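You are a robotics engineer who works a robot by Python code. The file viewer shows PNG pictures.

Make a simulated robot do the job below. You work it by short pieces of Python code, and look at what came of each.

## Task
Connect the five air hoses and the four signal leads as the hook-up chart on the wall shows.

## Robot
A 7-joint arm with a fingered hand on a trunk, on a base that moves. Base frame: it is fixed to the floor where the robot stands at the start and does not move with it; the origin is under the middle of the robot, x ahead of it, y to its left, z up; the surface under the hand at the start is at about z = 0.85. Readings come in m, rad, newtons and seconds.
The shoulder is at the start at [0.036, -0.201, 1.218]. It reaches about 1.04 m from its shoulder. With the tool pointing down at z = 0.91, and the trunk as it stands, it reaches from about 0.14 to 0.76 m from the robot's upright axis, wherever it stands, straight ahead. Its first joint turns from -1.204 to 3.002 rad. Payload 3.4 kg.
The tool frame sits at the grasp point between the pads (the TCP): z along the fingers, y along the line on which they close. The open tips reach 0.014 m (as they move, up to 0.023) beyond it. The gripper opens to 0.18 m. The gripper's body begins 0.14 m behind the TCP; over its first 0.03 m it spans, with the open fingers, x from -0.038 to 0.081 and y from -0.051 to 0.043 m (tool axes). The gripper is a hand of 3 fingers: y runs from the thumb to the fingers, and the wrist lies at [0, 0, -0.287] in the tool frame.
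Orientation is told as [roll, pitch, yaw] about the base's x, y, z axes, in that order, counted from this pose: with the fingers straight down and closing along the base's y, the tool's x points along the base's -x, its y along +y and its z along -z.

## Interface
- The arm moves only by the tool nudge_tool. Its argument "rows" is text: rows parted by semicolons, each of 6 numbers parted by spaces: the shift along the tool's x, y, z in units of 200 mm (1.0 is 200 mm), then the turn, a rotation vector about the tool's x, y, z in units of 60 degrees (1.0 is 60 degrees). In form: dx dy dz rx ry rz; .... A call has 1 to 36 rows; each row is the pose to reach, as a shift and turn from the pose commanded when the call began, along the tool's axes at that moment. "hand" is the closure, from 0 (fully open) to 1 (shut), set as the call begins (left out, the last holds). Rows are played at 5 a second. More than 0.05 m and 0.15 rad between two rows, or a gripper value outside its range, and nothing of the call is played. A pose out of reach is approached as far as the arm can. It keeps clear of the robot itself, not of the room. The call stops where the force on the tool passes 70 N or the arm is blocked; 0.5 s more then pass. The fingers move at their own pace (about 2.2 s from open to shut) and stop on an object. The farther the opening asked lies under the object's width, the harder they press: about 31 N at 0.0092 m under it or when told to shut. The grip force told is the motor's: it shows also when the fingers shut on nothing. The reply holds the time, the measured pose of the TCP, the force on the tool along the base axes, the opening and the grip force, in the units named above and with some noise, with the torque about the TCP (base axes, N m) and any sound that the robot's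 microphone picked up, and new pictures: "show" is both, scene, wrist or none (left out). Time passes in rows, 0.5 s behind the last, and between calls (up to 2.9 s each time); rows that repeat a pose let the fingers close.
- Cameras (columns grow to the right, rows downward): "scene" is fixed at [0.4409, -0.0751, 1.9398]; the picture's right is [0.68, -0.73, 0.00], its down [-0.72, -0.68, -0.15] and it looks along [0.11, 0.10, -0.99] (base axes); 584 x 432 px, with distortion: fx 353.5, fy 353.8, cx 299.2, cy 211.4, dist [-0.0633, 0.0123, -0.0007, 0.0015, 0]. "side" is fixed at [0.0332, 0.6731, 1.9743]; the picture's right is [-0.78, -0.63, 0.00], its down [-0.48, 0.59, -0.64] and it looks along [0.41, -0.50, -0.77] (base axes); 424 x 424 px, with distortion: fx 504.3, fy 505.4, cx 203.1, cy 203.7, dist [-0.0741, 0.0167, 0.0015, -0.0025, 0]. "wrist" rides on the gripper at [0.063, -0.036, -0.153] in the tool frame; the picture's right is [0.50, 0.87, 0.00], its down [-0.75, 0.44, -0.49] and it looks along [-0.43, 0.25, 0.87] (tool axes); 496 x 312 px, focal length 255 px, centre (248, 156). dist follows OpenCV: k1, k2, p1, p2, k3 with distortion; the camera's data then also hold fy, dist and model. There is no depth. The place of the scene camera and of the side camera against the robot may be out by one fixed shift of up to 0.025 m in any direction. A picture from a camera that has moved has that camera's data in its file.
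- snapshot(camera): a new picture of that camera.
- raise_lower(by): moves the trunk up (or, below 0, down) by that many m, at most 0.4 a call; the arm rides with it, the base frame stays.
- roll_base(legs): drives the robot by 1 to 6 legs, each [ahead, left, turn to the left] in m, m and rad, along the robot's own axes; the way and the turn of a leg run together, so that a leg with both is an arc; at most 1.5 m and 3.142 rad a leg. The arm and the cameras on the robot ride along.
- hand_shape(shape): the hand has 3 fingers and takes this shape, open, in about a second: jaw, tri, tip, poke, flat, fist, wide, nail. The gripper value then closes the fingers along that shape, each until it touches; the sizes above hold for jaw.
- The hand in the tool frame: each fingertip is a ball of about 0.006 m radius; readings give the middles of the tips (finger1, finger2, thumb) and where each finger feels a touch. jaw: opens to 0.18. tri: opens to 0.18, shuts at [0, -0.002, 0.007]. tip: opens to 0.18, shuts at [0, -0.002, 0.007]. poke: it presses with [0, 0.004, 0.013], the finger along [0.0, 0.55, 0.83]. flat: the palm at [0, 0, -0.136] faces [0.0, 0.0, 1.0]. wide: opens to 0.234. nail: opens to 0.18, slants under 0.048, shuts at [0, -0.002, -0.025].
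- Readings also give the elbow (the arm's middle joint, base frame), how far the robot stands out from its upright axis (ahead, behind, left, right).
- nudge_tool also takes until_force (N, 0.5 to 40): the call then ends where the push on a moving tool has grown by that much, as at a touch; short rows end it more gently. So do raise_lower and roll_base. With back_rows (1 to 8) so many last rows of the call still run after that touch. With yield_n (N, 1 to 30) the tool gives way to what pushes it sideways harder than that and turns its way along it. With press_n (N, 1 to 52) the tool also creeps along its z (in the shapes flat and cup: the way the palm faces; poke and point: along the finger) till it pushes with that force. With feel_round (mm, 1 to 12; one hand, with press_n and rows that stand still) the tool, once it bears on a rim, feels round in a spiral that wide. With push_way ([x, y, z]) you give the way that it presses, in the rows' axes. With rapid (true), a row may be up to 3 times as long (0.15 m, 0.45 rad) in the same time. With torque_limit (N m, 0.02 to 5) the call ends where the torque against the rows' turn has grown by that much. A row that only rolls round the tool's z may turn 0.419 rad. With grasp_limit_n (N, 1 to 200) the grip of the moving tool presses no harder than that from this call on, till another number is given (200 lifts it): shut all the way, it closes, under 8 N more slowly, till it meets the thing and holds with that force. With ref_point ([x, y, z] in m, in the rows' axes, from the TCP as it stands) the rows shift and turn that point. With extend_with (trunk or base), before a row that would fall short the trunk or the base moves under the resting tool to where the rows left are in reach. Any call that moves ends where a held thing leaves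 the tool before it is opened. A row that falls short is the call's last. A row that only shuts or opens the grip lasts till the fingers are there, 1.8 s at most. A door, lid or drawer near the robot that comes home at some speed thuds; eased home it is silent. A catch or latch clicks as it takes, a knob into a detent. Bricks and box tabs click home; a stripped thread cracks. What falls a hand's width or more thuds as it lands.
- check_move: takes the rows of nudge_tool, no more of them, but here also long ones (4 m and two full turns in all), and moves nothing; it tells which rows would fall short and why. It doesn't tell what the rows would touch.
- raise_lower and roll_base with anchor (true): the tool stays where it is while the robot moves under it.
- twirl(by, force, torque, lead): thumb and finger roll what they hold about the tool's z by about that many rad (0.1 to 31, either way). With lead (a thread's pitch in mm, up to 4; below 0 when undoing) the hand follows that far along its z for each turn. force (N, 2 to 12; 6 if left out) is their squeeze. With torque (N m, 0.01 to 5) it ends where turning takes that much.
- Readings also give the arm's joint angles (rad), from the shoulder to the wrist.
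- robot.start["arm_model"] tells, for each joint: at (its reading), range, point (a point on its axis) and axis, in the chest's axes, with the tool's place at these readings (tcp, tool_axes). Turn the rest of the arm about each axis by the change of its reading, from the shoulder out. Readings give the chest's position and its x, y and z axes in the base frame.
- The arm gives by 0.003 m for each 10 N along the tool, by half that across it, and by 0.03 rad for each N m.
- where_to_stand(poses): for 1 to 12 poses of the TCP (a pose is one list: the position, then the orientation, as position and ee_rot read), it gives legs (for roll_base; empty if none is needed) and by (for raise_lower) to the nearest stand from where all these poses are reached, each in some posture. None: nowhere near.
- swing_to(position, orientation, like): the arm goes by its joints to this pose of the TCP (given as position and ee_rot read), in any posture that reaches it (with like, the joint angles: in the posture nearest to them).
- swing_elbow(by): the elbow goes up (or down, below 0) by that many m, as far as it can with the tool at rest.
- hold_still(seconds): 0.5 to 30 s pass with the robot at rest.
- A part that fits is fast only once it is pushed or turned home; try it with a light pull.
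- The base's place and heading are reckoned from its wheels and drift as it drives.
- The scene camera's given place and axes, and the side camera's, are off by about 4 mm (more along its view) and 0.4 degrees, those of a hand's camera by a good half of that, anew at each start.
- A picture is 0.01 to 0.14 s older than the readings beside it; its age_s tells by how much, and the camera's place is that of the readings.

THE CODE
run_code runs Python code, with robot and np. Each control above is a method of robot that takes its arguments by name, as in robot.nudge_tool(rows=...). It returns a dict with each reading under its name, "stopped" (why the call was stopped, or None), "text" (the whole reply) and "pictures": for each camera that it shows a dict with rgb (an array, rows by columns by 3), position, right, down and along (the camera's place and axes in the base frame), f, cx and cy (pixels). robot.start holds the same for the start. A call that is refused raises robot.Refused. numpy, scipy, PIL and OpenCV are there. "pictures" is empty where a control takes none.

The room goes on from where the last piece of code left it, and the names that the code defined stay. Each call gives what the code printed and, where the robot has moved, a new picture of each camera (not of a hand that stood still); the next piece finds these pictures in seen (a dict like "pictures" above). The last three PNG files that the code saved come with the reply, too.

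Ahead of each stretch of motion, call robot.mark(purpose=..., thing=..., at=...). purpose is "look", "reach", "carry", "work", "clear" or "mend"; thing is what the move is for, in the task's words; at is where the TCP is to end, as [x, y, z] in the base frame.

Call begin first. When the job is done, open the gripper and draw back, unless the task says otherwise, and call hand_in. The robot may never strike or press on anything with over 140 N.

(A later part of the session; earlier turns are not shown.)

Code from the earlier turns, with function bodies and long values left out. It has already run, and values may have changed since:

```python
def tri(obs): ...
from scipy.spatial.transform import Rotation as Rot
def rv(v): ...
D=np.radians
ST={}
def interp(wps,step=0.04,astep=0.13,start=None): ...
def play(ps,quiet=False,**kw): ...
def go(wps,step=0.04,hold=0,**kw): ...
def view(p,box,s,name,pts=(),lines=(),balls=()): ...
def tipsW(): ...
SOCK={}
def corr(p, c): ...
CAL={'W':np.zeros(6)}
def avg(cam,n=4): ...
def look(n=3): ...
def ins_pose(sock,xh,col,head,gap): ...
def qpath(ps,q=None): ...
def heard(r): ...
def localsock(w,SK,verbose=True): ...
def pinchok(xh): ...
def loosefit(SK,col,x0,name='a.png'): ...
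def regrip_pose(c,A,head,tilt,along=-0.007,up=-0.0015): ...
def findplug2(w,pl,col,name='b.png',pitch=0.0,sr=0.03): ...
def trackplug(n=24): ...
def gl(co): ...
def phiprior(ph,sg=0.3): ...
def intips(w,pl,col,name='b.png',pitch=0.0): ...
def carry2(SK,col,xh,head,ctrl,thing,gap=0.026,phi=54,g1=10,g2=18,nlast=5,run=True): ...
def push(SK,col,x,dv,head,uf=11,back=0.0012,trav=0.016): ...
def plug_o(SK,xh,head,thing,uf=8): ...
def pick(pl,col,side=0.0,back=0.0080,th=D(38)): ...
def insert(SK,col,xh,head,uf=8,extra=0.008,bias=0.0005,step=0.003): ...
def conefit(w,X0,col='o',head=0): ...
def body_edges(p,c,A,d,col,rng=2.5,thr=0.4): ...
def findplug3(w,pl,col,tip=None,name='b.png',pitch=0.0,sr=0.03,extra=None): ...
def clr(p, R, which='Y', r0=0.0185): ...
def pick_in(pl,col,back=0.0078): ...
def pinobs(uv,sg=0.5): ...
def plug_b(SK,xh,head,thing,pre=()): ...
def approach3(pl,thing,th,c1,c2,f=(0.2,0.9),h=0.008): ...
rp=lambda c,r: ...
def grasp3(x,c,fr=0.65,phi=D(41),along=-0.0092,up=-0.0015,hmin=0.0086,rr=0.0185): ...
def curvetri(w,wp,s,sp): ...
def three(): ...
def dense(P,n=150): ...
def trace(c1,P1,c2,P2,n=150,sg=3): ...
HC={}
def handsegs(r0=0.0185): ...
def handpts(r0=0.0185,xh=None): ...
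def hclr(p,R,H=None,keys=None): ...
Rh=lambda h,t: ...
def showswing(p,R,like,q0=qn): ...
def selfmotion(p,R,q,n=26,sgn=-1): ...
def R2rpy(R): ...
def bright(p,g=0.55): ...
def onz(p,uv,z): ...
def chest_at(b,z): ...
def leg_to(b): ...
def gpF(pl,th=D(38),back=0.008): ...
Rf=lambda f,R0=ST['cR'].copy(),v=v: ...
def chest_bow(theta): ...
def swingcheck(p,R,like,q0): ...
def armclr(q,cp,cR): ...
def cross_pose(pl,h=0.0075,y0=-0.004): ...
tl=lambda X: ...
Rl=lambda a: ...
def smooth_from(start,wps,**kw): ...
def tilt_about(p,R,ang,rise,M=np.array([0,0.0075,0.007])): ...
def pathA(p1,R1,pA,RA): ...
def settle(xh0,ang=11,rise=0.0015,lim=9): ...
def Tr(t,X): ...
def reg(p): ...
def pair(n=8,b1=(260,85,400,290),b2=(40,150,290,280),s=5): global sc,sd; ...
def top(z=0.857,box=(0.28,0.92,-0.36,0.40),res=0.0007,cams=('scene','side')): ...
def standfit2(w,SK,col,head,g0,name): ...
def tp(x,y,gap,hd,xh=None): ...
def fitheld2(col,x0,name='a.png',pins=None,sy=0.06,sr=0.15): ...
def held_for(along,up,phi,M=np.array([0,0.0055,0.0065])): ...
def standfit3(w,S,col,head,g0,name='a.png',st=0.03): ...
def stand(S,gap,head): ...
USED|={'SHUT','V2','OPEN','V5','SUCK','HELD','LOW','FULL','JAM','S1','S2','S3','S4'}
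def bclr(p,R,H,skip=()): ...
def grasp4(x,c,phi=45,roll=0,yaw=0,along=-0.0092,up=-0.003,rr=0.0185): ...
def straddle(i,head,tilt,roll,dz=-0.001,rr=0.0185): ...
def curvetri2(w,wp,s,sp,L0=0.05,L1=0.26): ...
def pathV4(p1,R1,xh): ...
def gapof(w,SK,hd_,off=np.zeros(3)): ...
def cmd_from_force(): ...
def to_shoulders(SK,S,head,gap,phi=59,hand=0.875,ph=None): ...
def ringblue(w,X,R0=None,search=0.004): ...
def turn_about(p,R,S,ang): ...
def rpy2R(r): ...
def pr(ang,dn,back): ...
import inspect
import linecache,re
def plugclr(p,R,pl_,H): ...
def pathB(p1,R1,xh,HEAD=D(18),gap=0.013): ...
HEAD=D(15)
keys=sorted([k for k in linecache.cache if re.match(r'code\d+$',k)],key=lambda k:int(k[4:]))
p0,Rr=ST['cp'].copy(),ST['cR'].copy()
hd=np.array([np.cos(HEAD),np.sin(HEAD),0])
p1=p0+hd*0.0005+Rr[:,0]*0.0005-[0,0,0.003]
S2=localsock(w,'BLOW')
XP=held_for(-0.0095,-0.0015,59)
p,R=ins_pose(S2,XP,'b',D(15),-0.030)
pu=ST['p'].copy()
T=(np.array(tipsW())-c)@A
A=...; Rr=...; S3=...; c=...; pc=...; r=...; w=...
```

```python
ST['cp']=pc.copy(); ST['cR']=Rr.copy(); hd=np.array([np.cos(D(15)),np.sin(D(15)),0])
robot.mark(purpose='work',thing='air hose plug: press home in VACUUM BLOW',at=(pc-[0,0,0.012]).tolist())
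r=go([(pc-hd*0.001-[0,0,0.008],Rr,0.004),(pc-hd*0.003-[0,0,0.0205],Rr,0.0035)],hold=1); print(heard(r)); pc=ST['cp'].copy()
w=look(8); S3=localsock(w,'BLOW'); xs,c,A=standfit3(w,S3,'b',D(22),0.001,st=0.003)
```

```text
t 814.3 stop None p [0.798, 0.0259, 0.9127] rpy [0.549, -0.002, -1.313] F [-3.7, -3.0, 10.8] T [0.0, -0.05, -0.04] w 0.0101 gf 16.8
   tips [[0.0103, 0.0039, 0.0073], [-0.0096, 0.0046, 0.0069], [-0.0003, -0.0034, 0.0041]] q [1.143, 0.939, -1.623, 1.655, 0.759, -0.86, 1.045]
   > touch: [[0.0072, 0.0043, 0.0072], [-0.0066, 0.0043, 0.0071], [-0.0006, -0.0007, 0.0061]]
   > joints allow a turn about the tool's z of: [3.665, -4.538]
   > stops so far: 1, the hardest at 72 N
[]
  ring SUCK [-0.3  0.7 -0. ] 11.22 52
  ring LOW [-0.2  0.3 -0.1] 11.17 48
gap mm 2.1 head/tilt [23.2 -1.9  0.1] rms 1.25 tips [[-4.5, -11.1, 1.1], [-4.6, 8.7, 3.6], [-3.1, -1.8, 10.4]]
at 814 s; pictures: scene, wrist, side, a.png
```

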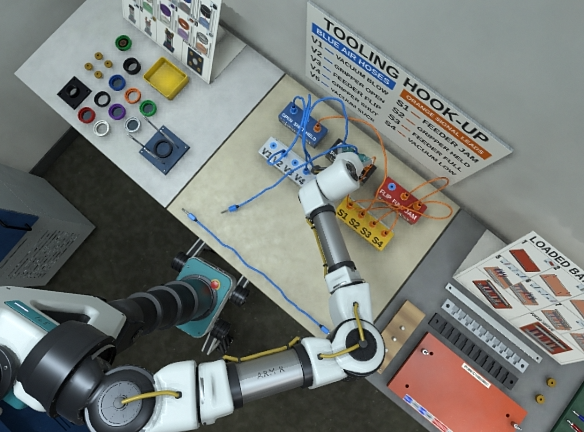

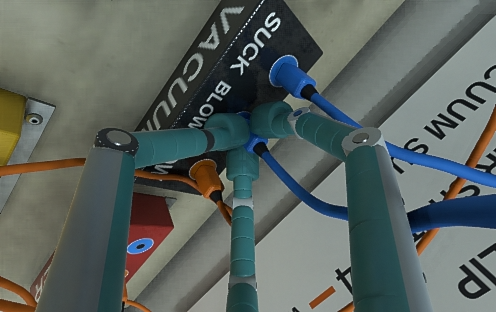

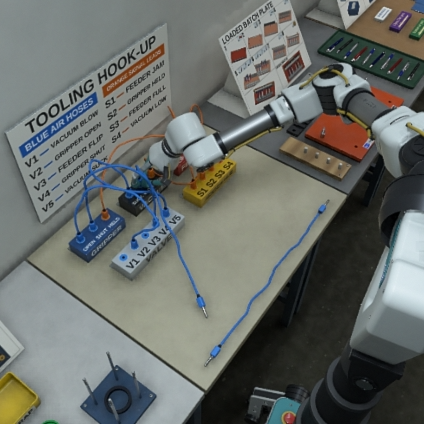

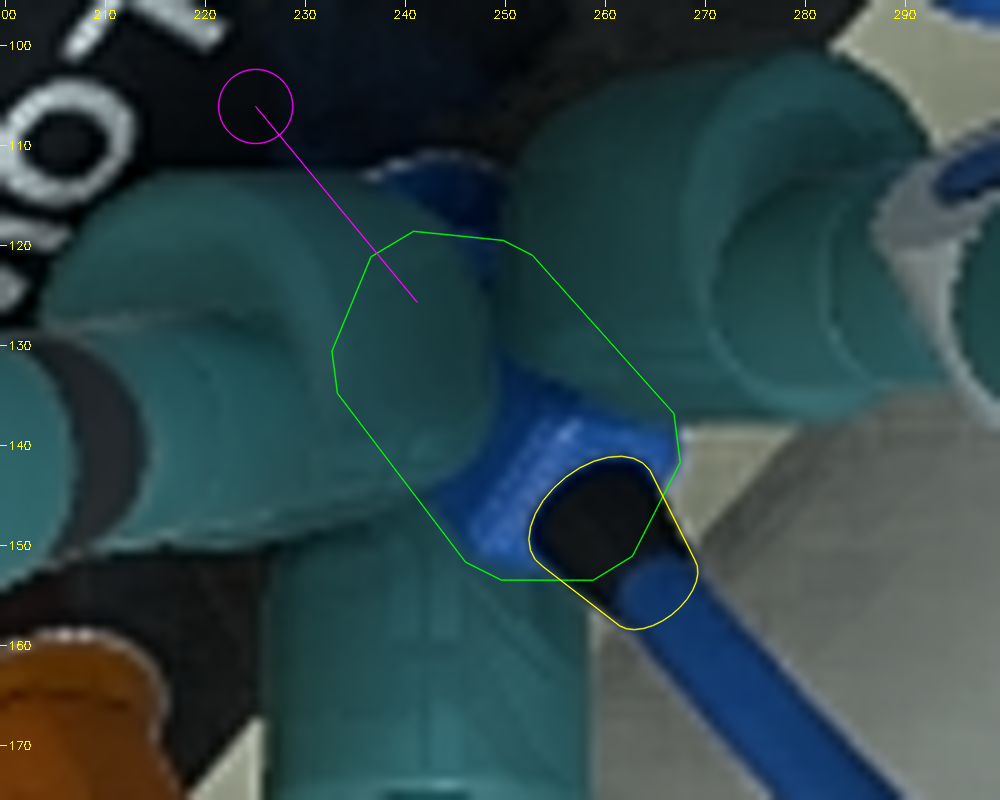

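```python
ST['cp']=pc.copy(); ST['cR']=Rr.copy(); e=np.array([-0.0024,-0.0016,0])
r=go([(pc+e-[0,0,0.001],Rr,0.003),(pc+e-hd*0.0012-[0,0,0.006],Rr,0.003)],hold=1,grasp_limit_n=20); print(heard(r)); pc=ST['cp'].copy()
w=look(8); S3=localsock(w,'BLOW'); xs,c,A=standfit3(w,S3,'b',D(20),0.001,st=0.003)
```

```text
t 815.6 stop None p [0.7966, 0.0271, 0.9072] rpy [0.552, -0.002, -1.311] F [-3.0, -1.0, 12.8] T [0.02, -0.08, -0.01] w 0.0105 gf 20.1
   tips [[0.0103, 0.0039, 0.0073], [-0.0092, 0.0032, 0.0061], [-0.0001, -0.0004, 0.0019]] q [1.131, 0.944, -1.623, 1.656, 0.745, -0.85, 1.052]
   > touch: [[0.0068, 0.0047, 0.007], [-0.007, 0.0036, 0.007], [-0.0011, 0.0021, 0.0037]]
   > joints allow a turn about the tool's z of: [3.665, -4.538]
   > stops so far: 1, the hardest at 72 N
[]
  ring SUCK [1.9 0.3 0.2] 11.29 56
  ring LOW [ 2.1 -0.4  0. ] 11.24 50
gap mm 0.3 head/tilt [15.  -1.1  0.1] rms 0.78 tips [[-2.2, -11.2, 5.3], [-2.5, 8.3, 6.6], [-4.3, -0.8, 11.8]]
at 816 s; pictures: scene, wrist, side, a.png
```

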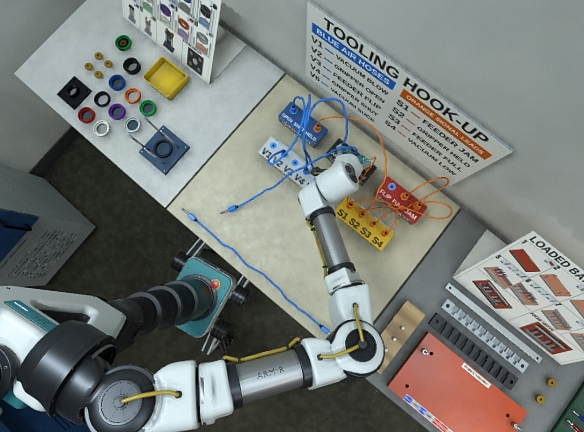

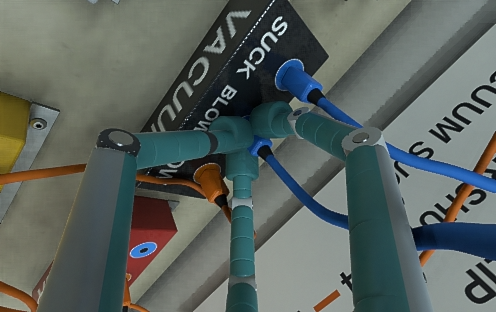

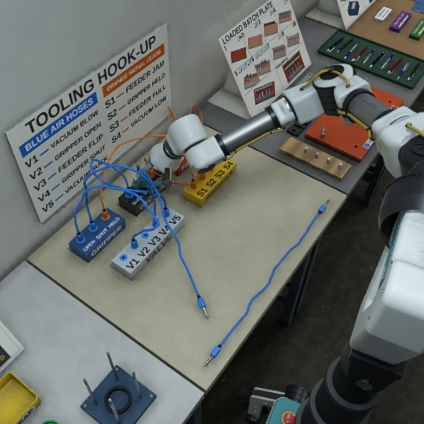

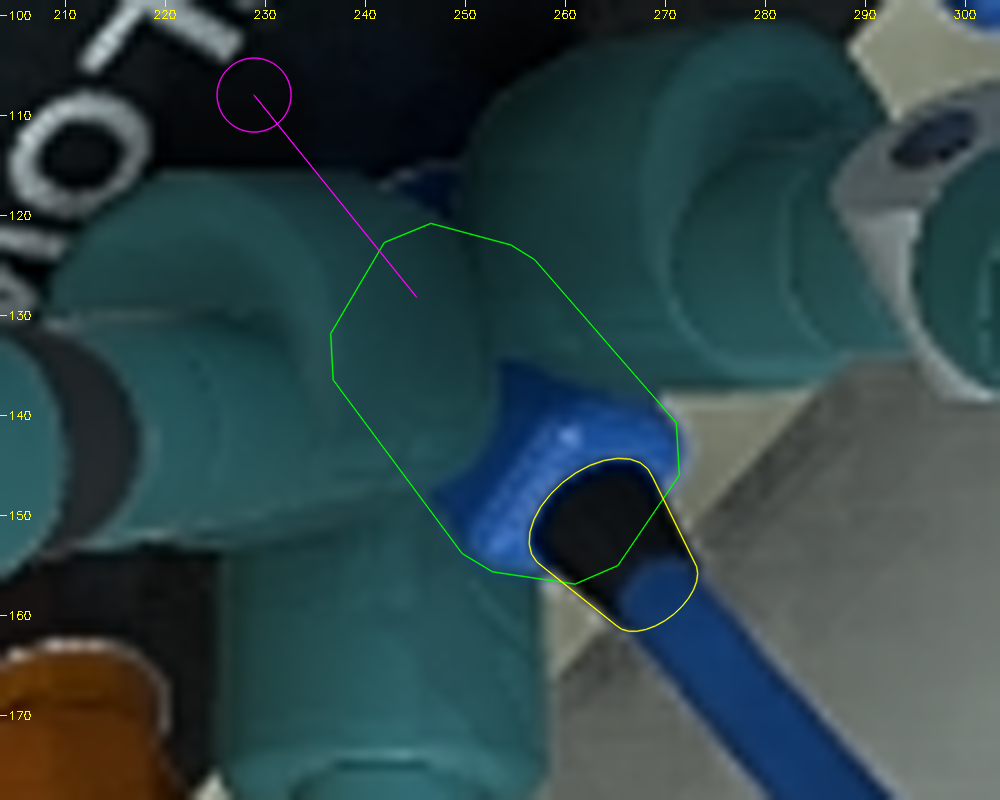

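```python
robot.mark(purpose='work',thing='air hose plug: press home in VACUUM BLOW',at=(S2+[-0.008,0,0.035]).tolist())
HEAD=D(15); S,xs,c,A,M=to_shoulders('BLOW',S2,HEAD,0.0,ph=D(20))
```

```text
t 817.2 stop None p [0.7971, 0.0247, 0.9268] rpy [0.534, 0.003, -1.312] F [0.3, -1.2, -1.3] T [0.03, -0.02, 0.02] w 0.0225 gf 0.0
   tips [[0.0164, 0.0084, 0.0073], [-0.0155, 0.0089, 0.0073], [0.0008, -0.0179, 0.0075]] q [1.166, 0.962, -1.607, 1.688, 0.808, -0.895, 1.014]
   > joints allow a turn about the tool's z of: [3.665, -4.363]
   > stops so far: 1, the hardest at 72 N
  ring SUCK [-1.   1.  -0.1] 11.18 52
  ring LOW [-1.   1.1 -0.3] 11.02 40
(array([ 0.09119508, -0.00910576,  0.        ]), 52)
gap mm -0.2 head/tilt [ 7.7 -0.7  0.1] rms 0.84 tips [[-23.6, -14.2, 1.6], [-23.5, 17.4, -2.8], [-9.8, 3.9, 22.0]]
tips mid: above rear 10.6  ahead 0.5  left -1.3
at 817 s; pictures: scene, wrist, side, a.png
```

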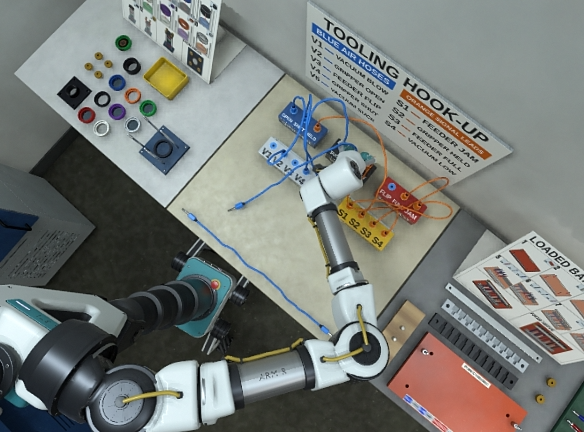

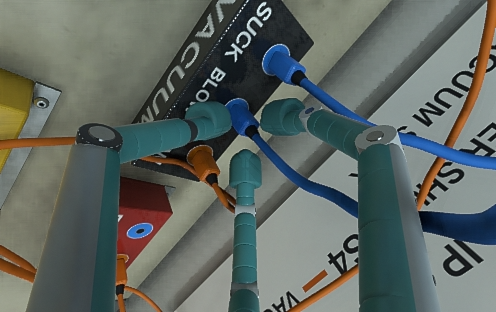

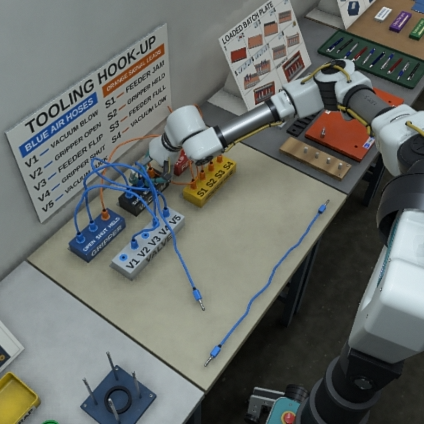

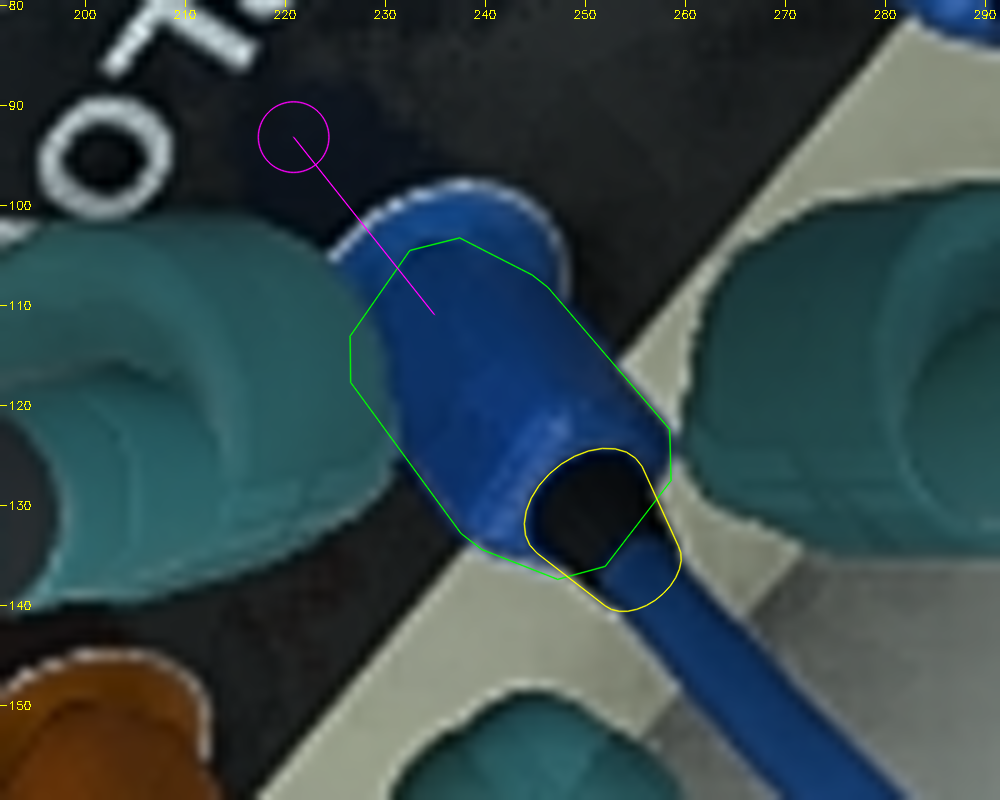

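```python
p0,Rr=ST['cp'].copy(),ST['cR'].copy(); hd=np.array([np.cos(HEAD),np.sin(HEAD),0]); p1=p0+hd*0.002+Rr[:,0]*0.0015
r=play([(p1,Rr)]*2,hand=0.968,grasp_limit_n=10,quiet=True); print(r['force'])
r=go([(p1-[0,0,0.003],Rr,0.004),(p1-hd*0.0035-[0,0,0.013],Rr,0.0035)],until_force=20); print(heard(r)); pc=ST['cp'].copy()
pair(b1=(200,85,400,250),b2=(40,130,290,340),s=5); w=look(4); view(w,(0,0,496,312),2,'c.png')
```

```text
[0.1, 0.7, 0.7]
t 820.0 stop None p [0.7965, 0.0272, 0.9242] rpy [0.541, 0.001, -1.31] F [-1.0, -0.7, 17.0] T [0.04, -0.19, 0.0] w 0.0072 gf 5.3
   tips [[0.009, 0.006, 0.0065], [-0.0087, 0.0063, 0.0072], [0.0, -0.0015, 0.004]] q [1.15, 0.953, -1.602, 1.676, 0.791, -0.885, 1.019]
   > touch: [[0.0063, 0.0068, 0.0121], [-0.0058, 0.0076, 0.0118], [-0.0003, 0.0, 0.0087]]
   > joints allow a turn about the tool's z of: [3.665, -4.538]
   > stops so far: 1, the hardest at 72 N
[]
at 820 s; pictures: scene, wrist, side, a.png, b.png, c.png
```

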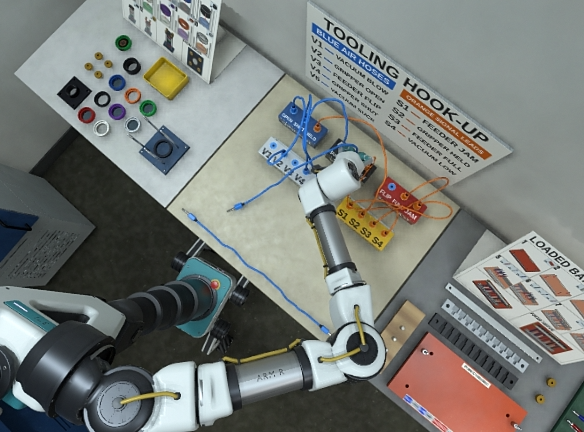

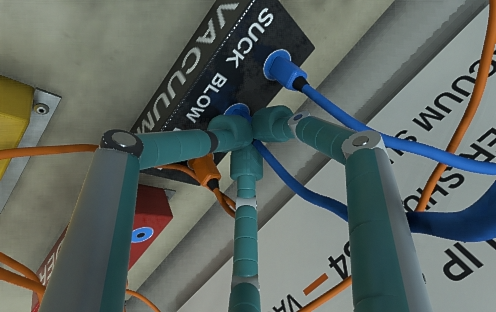

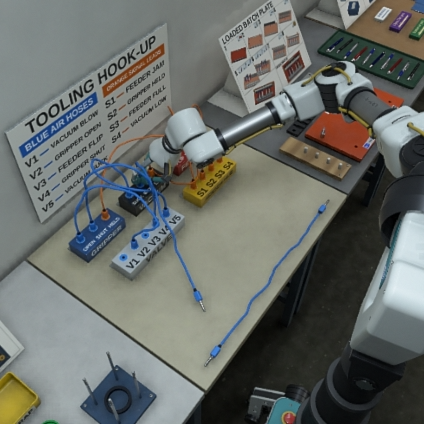

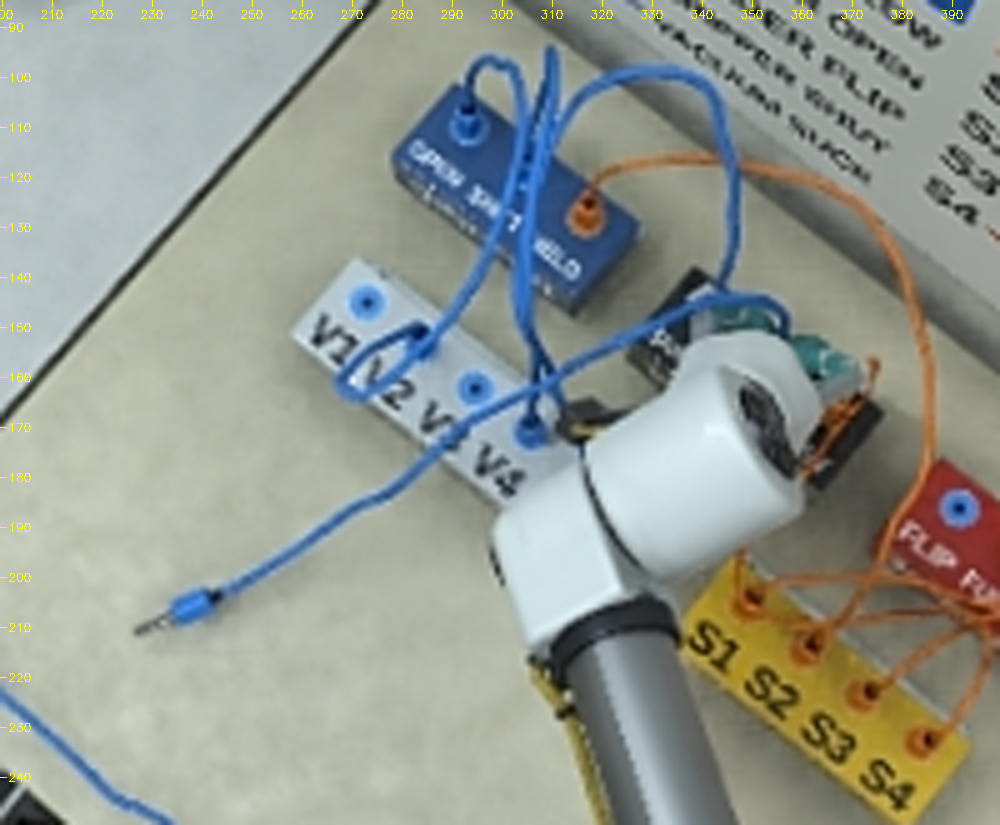

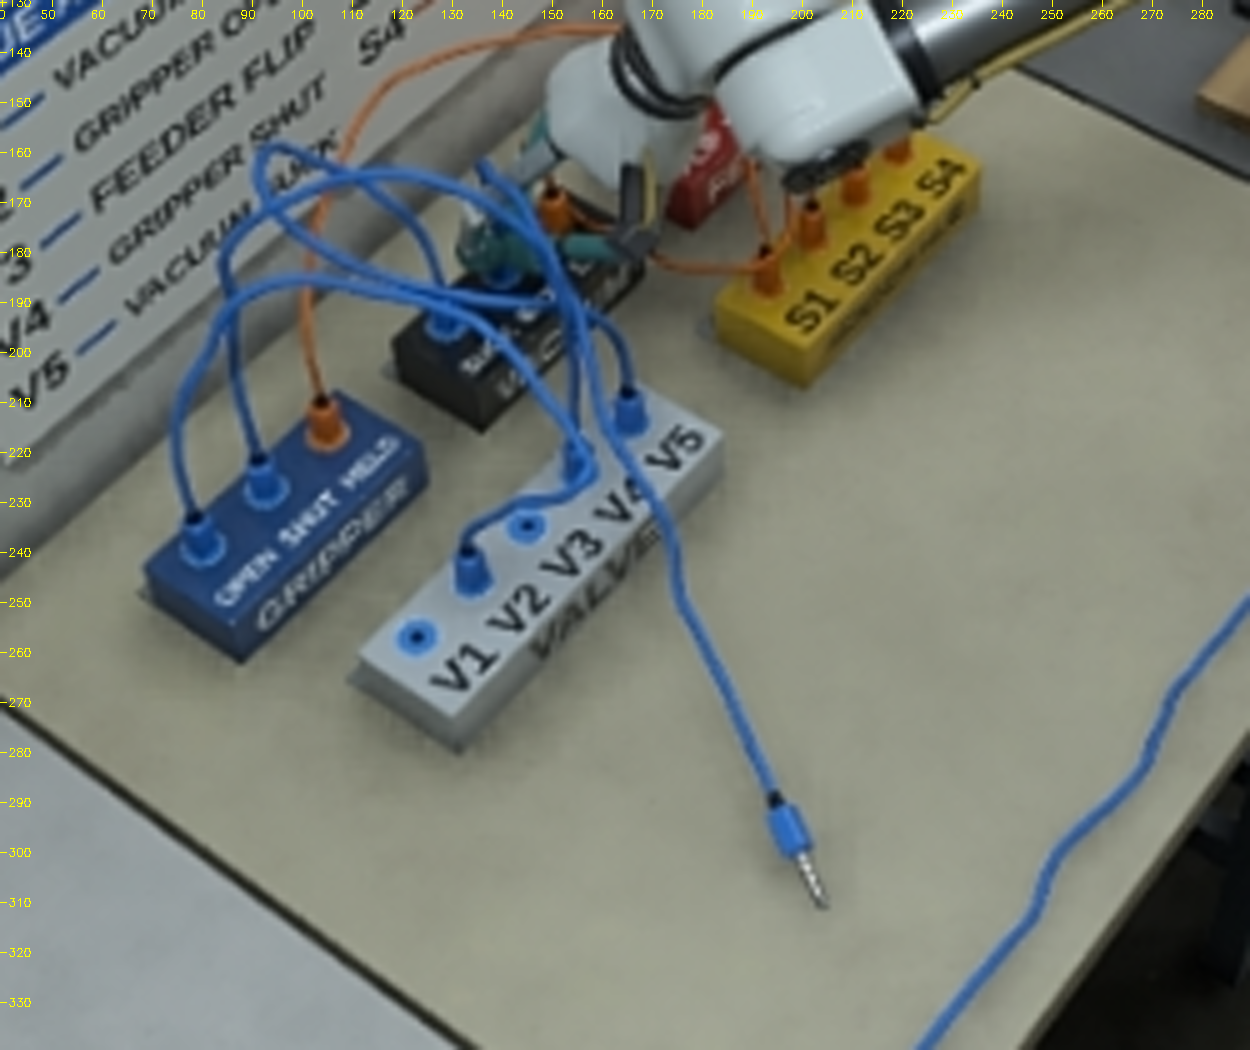

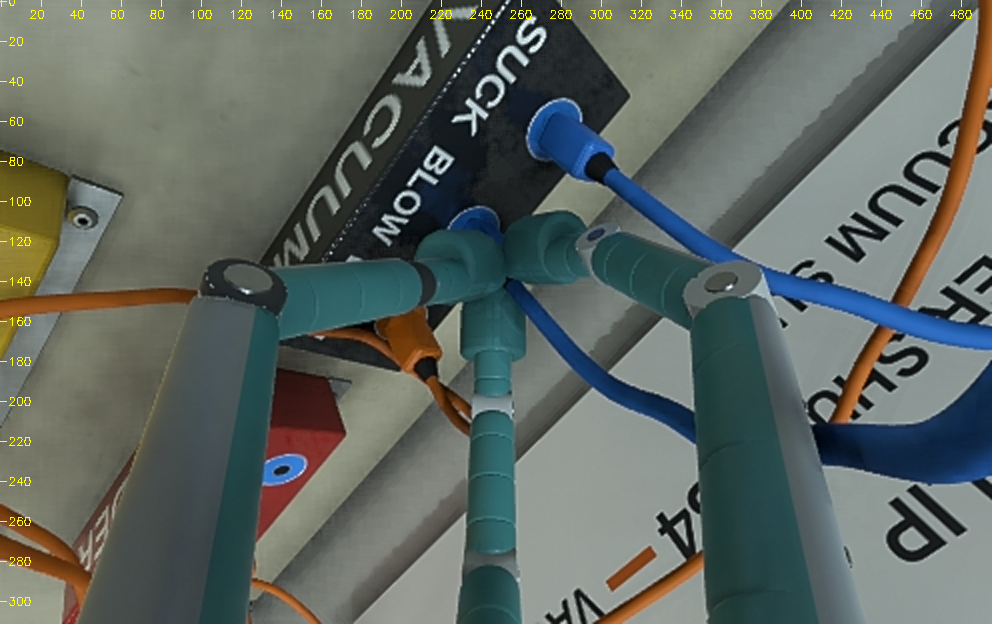

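```python
keys=sorted([k for k in linecache.cache if re.match(r'code\d+$',k)],key=lambda k:int(k[4:]))
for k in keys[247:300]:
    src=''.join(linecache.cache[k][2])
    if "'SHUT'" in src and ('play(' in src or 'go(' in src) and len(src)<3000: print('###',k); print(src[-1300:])
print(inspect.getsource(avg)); print(robot.snapshot(camera='side')['text'])
```

```text
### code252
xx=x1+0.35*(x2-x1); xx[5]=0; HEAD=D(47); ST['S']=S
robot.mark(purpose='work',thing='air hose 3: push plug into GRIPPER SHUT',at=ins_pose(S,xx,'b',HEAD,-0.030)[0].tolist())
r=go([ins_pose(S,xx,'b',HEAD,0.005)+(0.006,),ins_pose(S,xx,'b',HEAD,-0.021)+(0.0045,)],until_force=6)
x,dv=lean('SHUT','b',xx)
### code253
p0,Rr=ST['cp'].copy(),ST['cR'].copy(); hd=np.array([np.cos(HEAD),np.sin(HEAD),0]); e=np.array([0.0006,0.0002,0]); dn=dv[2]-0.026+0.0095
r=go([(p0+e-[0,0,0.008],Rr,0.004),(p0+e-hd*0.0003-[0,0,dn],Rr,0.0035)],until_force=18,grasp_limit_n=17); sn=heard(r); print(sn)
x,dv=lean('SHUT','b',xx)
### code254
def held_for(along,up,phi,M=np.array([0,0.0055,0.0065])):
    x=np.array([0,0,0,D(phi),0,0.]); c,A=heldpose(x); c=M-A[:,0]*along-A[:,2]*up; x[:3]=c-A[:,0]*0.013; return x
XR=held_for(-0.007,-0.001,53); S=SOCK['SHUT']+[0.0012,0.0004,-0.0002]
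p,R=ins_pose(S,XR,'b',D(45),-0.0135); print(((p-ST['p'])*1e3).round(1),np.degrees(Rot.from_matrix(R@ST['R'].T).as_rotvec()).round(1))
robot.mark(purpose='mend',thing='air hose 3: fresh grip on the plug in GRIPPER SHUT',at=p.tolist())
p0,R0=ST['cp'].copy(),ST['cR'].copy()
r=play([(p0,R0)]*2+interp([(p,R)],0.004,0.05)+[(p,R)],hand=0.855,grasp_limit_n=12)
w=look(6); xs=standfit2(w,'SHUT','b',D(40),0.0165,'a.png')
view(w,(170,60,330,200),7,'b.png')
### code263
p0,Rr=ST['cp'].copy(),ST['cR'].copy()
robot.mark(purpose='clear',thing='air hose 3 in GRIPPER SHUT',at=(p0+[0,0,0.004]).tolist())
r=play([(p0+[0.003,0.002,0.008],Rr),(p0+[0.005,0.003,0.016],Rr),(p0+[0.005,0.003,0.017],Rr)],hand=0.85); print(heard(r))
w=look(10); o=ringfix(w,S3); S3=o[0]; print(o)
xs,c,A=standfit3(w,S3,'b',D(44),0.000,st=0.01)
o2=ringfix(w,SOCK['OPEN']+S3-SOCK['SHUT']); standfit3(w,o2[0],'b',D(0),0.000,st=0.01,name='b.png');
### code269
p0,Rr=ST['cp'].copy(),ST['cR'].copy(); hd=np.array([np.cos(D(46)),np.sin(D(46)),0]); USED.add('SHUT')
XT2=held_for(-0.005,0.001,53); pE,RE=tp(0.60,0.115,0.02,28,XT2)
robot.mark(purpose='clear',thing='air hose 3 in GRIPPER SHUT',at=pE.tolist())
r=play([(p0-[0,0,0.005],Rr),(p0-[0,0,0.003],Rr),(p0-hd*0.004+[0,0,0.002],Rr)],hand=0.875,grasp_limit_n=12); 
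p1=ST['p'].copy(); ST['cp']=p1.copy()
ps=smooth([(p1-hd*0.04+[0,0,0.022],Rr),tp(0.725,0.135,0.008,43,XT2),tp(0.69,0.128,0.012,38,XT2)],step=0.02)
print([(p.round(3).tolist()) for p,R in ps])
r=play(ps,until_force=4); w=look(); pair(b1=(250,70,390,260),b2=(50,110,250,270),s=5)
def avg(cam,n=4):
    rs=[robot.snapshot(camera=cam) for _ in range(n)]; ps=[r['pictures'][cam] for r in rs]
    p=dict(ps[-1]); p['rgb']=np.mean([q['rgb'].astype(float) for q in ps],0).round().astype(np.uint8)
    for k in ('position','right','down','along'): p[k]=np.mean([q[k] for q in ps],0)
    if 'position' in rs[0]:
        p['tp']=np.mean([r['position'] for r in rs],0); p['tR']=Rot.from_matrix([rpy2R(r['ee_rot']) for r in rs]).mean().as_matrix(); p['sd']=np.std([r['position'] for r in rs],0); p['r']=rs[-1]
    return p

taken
at 820 s; pictures: none, as the robot has not moved
```

```python
sc=reg(corr(avg('scene',16),CAL['SC'])); sd=reg(corr(avg('side',16),CAL['SD'])); ST['scene'],ST['side']=sc,sd
view(bright(sc,0.8),(280,125,380,200),11,'a.png'); view(bright(sd,0.8),(115,145,195,255),10,'b.png')
P1=[(357,151),(355,146.5),(350,144.3),(343,145),(335,148),(325,153),(315,158),(305,163),(295,168),(286,176),(277,183),(268,187.5),(257,196),(244,203.5)]
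P2=[(137,166),(136,162),(139,163.5),(144,170),(149,180),(153,189),(157,200),(159.5,211),(164,221),(170,229),(173.5,238),(175.5,250),(184,266),(194,288)]
h4=trace(sc,P1,sd,P2); print(h4[::5].round(3))
```

```text
len 0.433  ray miss mean 0.5 max 7.3 mm
[[0.8   0.033 0.978]
 [0.789 0.043 0.998]
 [0.774 0.052 1.016]
 [0.755 0.06  1.029]
 [0.732 0.069 1.033]
 [0.709 0.079 1.028]
 [0.688 0.088 1.02 ]
 [0.666 0.098 1.011]
 [0.648 0.108 0.998]
 [0.633 0.117 0.98 ]
 [0.615 0.122 0.964]
 [0.593 0.126 0.953]
 [0.576 0.133 0.937]
 [0.562 0.143 0.918]
 [0.543 0.151 0.904]
 [0.521 0.157 0.894]
 [0.499 0.162 0.884]
 [0.478 0.171 0.872]]
at 820 s; pictures: a.png, b.png
```

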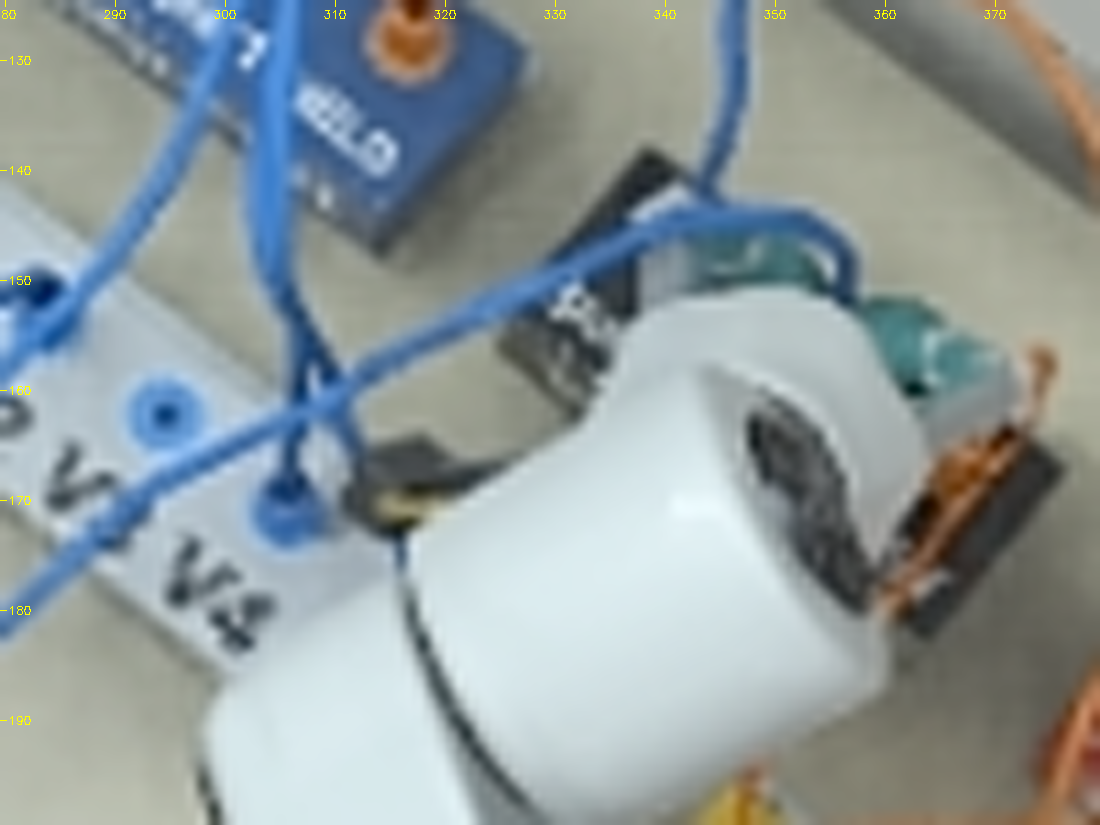

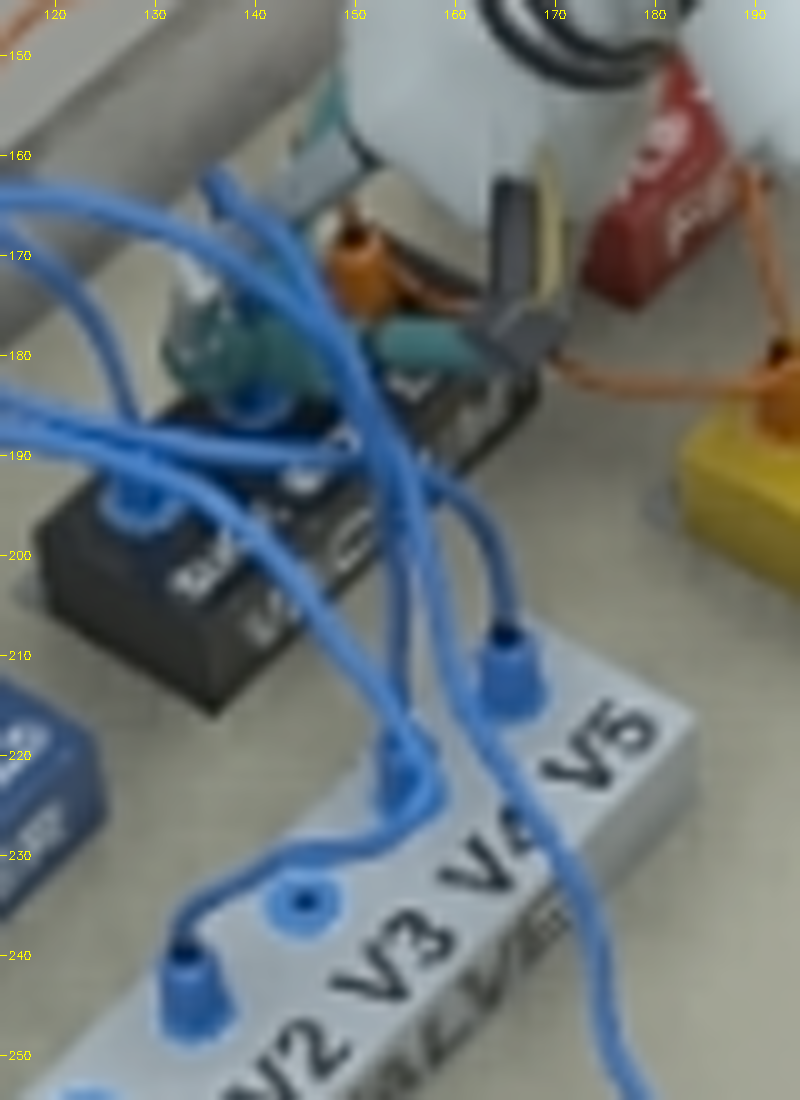

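```python
view(sc,(215,190,265,220),20,'a.png'); view(sd,(180,275,220,320),20,'b.png')
Xc,e1=tri([(sc,np.array([243.0,203.9])),(sd,np.array([194.6,289.2]))])[:2]; Xt,e2=tri([(sc,np.array([227.2,210.9])),(sd,np.array([204.0,310.2]))])[:2]
print(Xc,Xt,np.linalg.norm(Xc-Xt),np.degrees(np.arctan2(*(Xt-Xc)[[1,0]])),np.degrees(np.arcsin((Xc-Xt)[2]/np.linalg.norm(Xc-Xt))))
HC['h4']=np.vstack([np.array([[0.807,0.028,z] for z in np.arange(0.925,0.975,0.005)]),h4]); USED.add('BLOW')
xe=held_for(-0.008,0.001,54); Hh=handpts(0.012,xe); K3=['h1','h2','h3','o4']
for hd_ in (-60,-45,-30,-15,0):
    for g in (0.013,-0.018):
        pe,Re=ins_pose(SOCK['V1'],xe,'b',D(hd_),g); q=qpath(interp([(pe,Re)],0.05))[-1]
        print(hd_,g,{k:v for k,v in hclr(pe,Re,Hh,K3).items() if v[0]<40},bclr(pe,Re,Hh),q[0].round(2),round(q[1],4))
```

```text
[0.46635265 0.17808739 0.86596586] [0.41593026 0.20183512 0.85104207] 0.057698275071439965 154.7806932189062 14.990102081976481
-60 0.013 {'h1': (22, 'f2b')} {'V': (11, 'pin')} [ 1.47  0.1  -1.98  1.38  1.24 -1.69  2.67] 0.0
-60 -0.018 {'h1': (23, 'f2b')} {'V': (-3, 'pin')} [ 1.37  0.09 -1.94  1.32  1.15 -1.7   2.64] 0.0
-45 0.013 {'h1': (17, 'f2b')} {'V': (11, 'pin')} [ 1.43  0.21 -1.95  1.58  1.04 -1.68  2.53] 0.0
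-45 -0.018 {'h1': (17, 'f2b')} {'V': (-3, 'pin')} [ 1.33  0.2  -1.91  1.53  0.95 -1.68  2.5 ] 0.0
-30 0.013 {'h1': (14, 'f2b')} {'V': (11, 'pin')} [ 1.34  0.33 -1.87  1.74  0.81 -1.67  2.32] 0.0
-30 -0.018 {'h1': (10, 'f2p')} {'V': (-3, 'pin'), 'V2': (12, 'f2b')} [ 1.23  0.33 -1.82  1.68  0.71 -1.68  2.28] 0.0
-15 0.013 {'h1': (14, 'f2b')} {'V': (11, 'pin')} [ 1.2   0.46 -1.74  1.86  0.58 -1.64  2.03] 0.0
-15 -0.018 {'h1': (2, 'f2p')} {'V': (-3, 'pin'), 'V2': (9, 'f2b')} [ 1.1   0.44 -1.69  1.8   0.5  -1.62  2.  ] 0.0
0 0.013 {'h1': (16, 'f2b')} {'V': (11, 'pin')} [ 1.08  0.57 -1.63  1.95  0.44 -1.52  1.74] 0.0
0 -0.018 {'h1': (2, 'f2m')} {'V': (-3, 'pin'), 'V2': (7, 'f2b')} [ 1.01  0.55 -1.61  1.89  0.38 -1.49  1.72] 0.0
at 820 s; pictures: a.png, b.png
```

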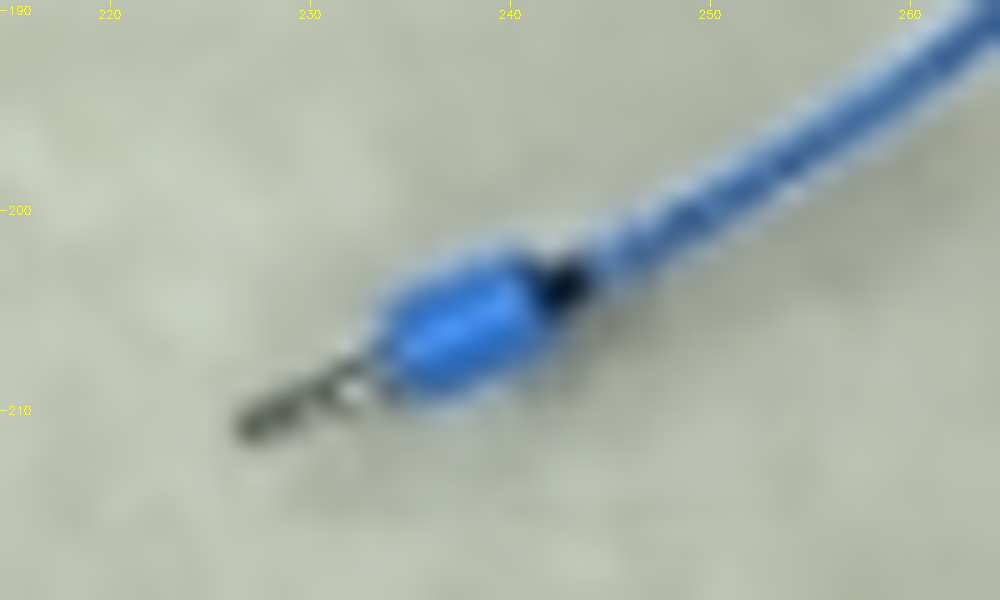

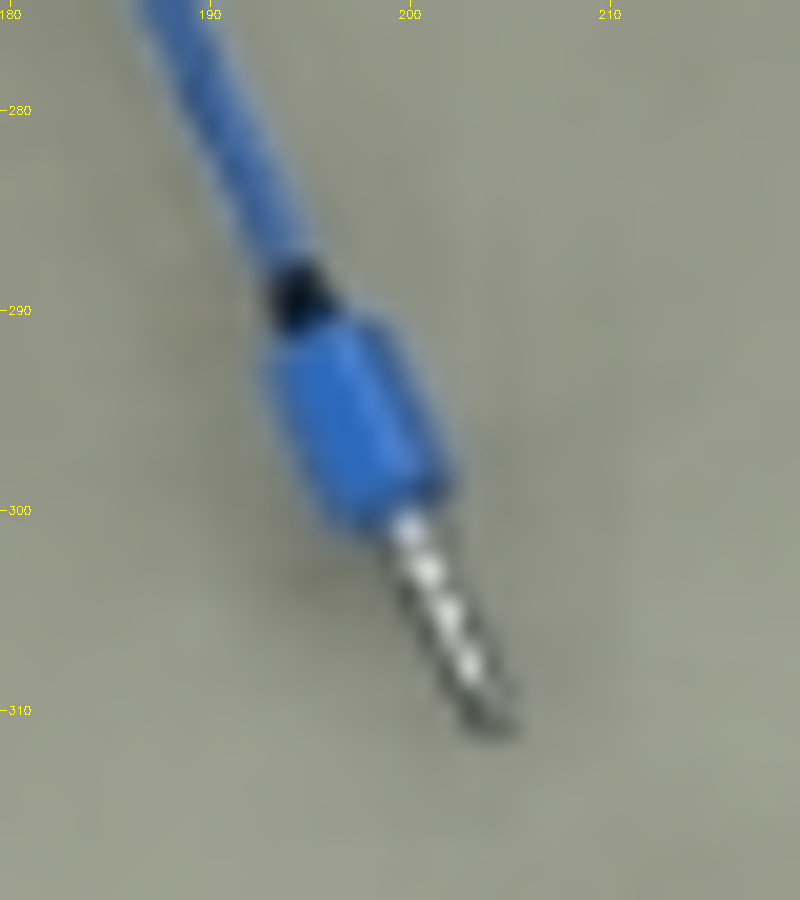

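```python
a=(Xt-Xc)/np.linalg.norm(Xt-Xc); cL=Xc+a*0.017; xL=np.r_[cL[:2],D(154.8),D(15),0]
gp,gR=grasp4(xL,cL,phi=47,along=-0.0095,up=-0.003); hvp=gp-gR[:,2]*0.02+[0,0,0.018]; print(gp,hvp,np.degrees(np.arccos(-gR[2,2])))
pu=ST['p'].copy(); Rr=ST['cR'].copy(); hd=np.array([np.cos(D(15)),np.sin(D(15)),0])
psA=[(pu+[0.001,0,-0.003],Rr),(pu+[0.0,0,0.003],Rr),(pu-hd*0.006+[0,0,0.008],Rr)]
v=Rot.from_matrix(Rr.T@gR).as_rotvec(); Rf_=lambda f:Rr@rv(v*f)
psB=smooth_from(psA[-1],[(pu-hd*0.06+[0,-0.01,0.025],Rr),(np.array([0.66,-0.055,0.975]),Rr),(np.array([0.53,-0.06,0.98]),Rf_(0.1)),(np.array([0.42,0.06,0.98]),Rf_(0.6)),(hvp+[-0.03,0.005,0.06],gR),(hvp,gR)],step=0.035)
H=handpts(0.0185); Q=qpath(psA+psB)
for (p,R),(q,e,m,el) in zip(psA+psB,Q):
    print(p.round(3),{k:v for k,v in hclr(p,R,H).items() if v[0]<25},bclr(p,R,H),q.round(2),round(e,4))
print({k:v for k,v in hclr(gp,gR,H).items() if v[0]<45})
```

```text
[0.45667528 0.18242629 0.87196786] [0.46626499 0.17791371 0.90692883] 32.000000000000014
[0.795 0.025 0.921] {'h2': (7, 'f1b'), 'o3': (5, 'f2m'), 'h3': (24, 'cam'), 'h4': (-3, 'f1p')} {'K': (4, 'thb'), 'BLOW': (2, 'f2d'), 'LOW': (6, 'f2b'), 'SUCK': (5, 'f1b')} [ 1.13  0.95 -1.58  1.66  0.8  -0.87  1.  ] 0.0
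[0.794 0.025 0.927] {'h2': (7, 'f1b'), 'o3': (8, 'f2b'), 'h4': (-7, 'f1p')} {'K': (10, 'thb'), 'BLOW': (2, 'f2d'), 'LOW': (10, 'f2b'), 'SUCK': (9, 'f1b')} [ 1.13  0.96 -1.57  1.67  0.8  -0.89  0.99] 0.0
[0.789 0.024 0.932] {'h2': (12, 'f1b'), 'o3': (8, 'f2b'), 'h4': (-6, 'f1p')} {'K': (15, 'thb'), 'BLOW': (7, 'f2d'), 'LOW': (11, 'f2b'), 'SUCK': (13, 'f1b')} [ 1.12  0.97 -1.55  1.7   0.79 -0.91  1.  ] 0.0
[0.774 0.017 0.937] {'o3': (14, 'f2b'), 'h4': (1, 'f1p')} {'LOW': (14, 'f2b')} [ 1.1   1.01 -1.54  1.76  0.78 -0.92  1.01] 0.0
[0.745 0.002 0.945] {'h4': (14, 'f1p')} {} [ 1.08  1.09 -1.52  1.87  0.75 -0.94  1.05] 0.0
[ 0.714 -0.01   0.953] {} {} [ 1.06  1.17 -1.51  1.98  0.74 -0.97  1.08] 0.0
[ 0.681 -0.018  0.959] {} {} [ 1.04  1.23 -1.5   2.08  0.74 -1.    1.12] 0.0
[ 0.648 -0.021  0.964] {} {} [ 1.03  1.28 -1.49  2.17  0.76 -1.05  1.16] 0.0
[ 0.615 -0.019  0.968] {} {} [ 1.03  1.3  -1.48  2.25  0.81 -1.11  1.2 ] 0.0
[ 0.582 -0.011  0.971] {} {} [ 1.03  1.31 -1.47  2.31  0.88 -1.18  1.26] 0.0
[0.551 0.002 0.973] {} {} [ 1.04  1.29 -1.45  2.35  0.97 -1.26  1.33] 0.0
[0.523 0.019 0.973] {} {} [ 1.06  1.25 -1.43  2.37  1.08 -1.33  1.41] 0.0
[0.5   0.039 0.972] {} {} [ 1.09  1.2  -1.43  2.36  1.2  -1.38  1.49] 0.0
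[0.482 0.06  0.97 ] {} {} [ 1.12  1.14 -1.43  2.33  1.31 -1.4   1.56] 0.0
[0.468 0.082 0.967] {} {} [ 1.15  1.08 -1.45  2.28  1.41 -1.4   1.62] 0.0
[0.458 0.105 0.962] {} {} [ 1.17  1.02 -1.47  2.21  1.52 -1.39  1.67] 0.0
[0.451 0.129 0.955] {} {} [ 1.19  0.95 -1.49  2.12  1.61 -1.38  1.69] 0.0
[0.45  0.154 0.944] {} {} [ 1.19  0.88 -1.5   2.01  1.71 -1.36  1.7 ] 0.0
[0.459 0.176 0.922] {} {} [ 1.17  0.8  -1.51  1.86  1.78 -1.35  1.66] 0.0
[0.466 0.178 0.907] {'h1': (20, 'palm'), 'h4': (19, 'f2b')} {} [ 1.16  0.77 -1.52  1.8   1.79 -1.34  1.63] 0.0
{'h1': (15, 'palm'), 'h3': (28, 'wrist'), 'h4': (13, 'f2b')}
at 820 s; pictures: none, as the robot has not moved
```

```python
ST['cp']=pc.copy(); ST['cR']=Rr.copy()
robot.mark(purpose="clear",thing="air hose plug in VACUUM BLOW",at=psB[2][0].tolist())
r=play(psA+psB[:2],hand=0.87,grasp_limit_n=12); print(heard(r))
if not r['stopped'] and np.linalg.norm(r['force'])<4:
    robot.mark(purpose="reach",thing="air hose from VACUUM BLOW: free plug",at=gp.tolist())
    r=play(psB[2:]+[psB[-1]]); w=look(8); view(w,(170,50,330,200),7,'a.png')
    x4,c4,A4=findplug3(w,xL[:3],'b',pitch=D(15),sr=0.5)
```

```text
t 821.6 stop None p [0.7444, 0.0047, 0.9458] rpy [0.526, 0.001, -1.31] F [-0.1, 0.6, -0.6] T [0.04, 0.02, 0.01] w 0.0238 gf 0.0
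   tips [[0.0156, 0.0088, 0.0073], [-0.0159, 0.0087, 0.0073], [-0.0005, -0.0175, 0.0074]] q [1.157, 1.098, -1.607, 1.897, 0.761, -0.948, 1.079]
   > joints allow a turn about the tool's z of: [2.094, -4.363]
   > stops so far: 1, the hardest at 72 N
[]
t 825.1 stop None p [0.466, 0.1769, 0.9107] rpy [-0.571, -0.007, -2.005] F [0.8, -0.2, -0.8] T [0.0, 0.03, 0.01] w 0.0238 gf 0.1
   tips [[0.0156, 0.0088, 0.0073], [-0.0159, 0.0087, 0.0073], [-0.0005, -0.0175, 0.0074]] q [1.148, 0.77, -1.503, 1.813, 1.792, -1.358, 1.648]
   > joints allow a turn about the tool's z of: [1.396, -4.538]
   > stops so far: 1, the hardest at 72 N
plug [0.4465 0.1812 0.8615] deg [137.7 -12.8 -40.9] n 50 rms 0.4
at 825 s; pictures: scene, wrist, side, a.png, b.png
```

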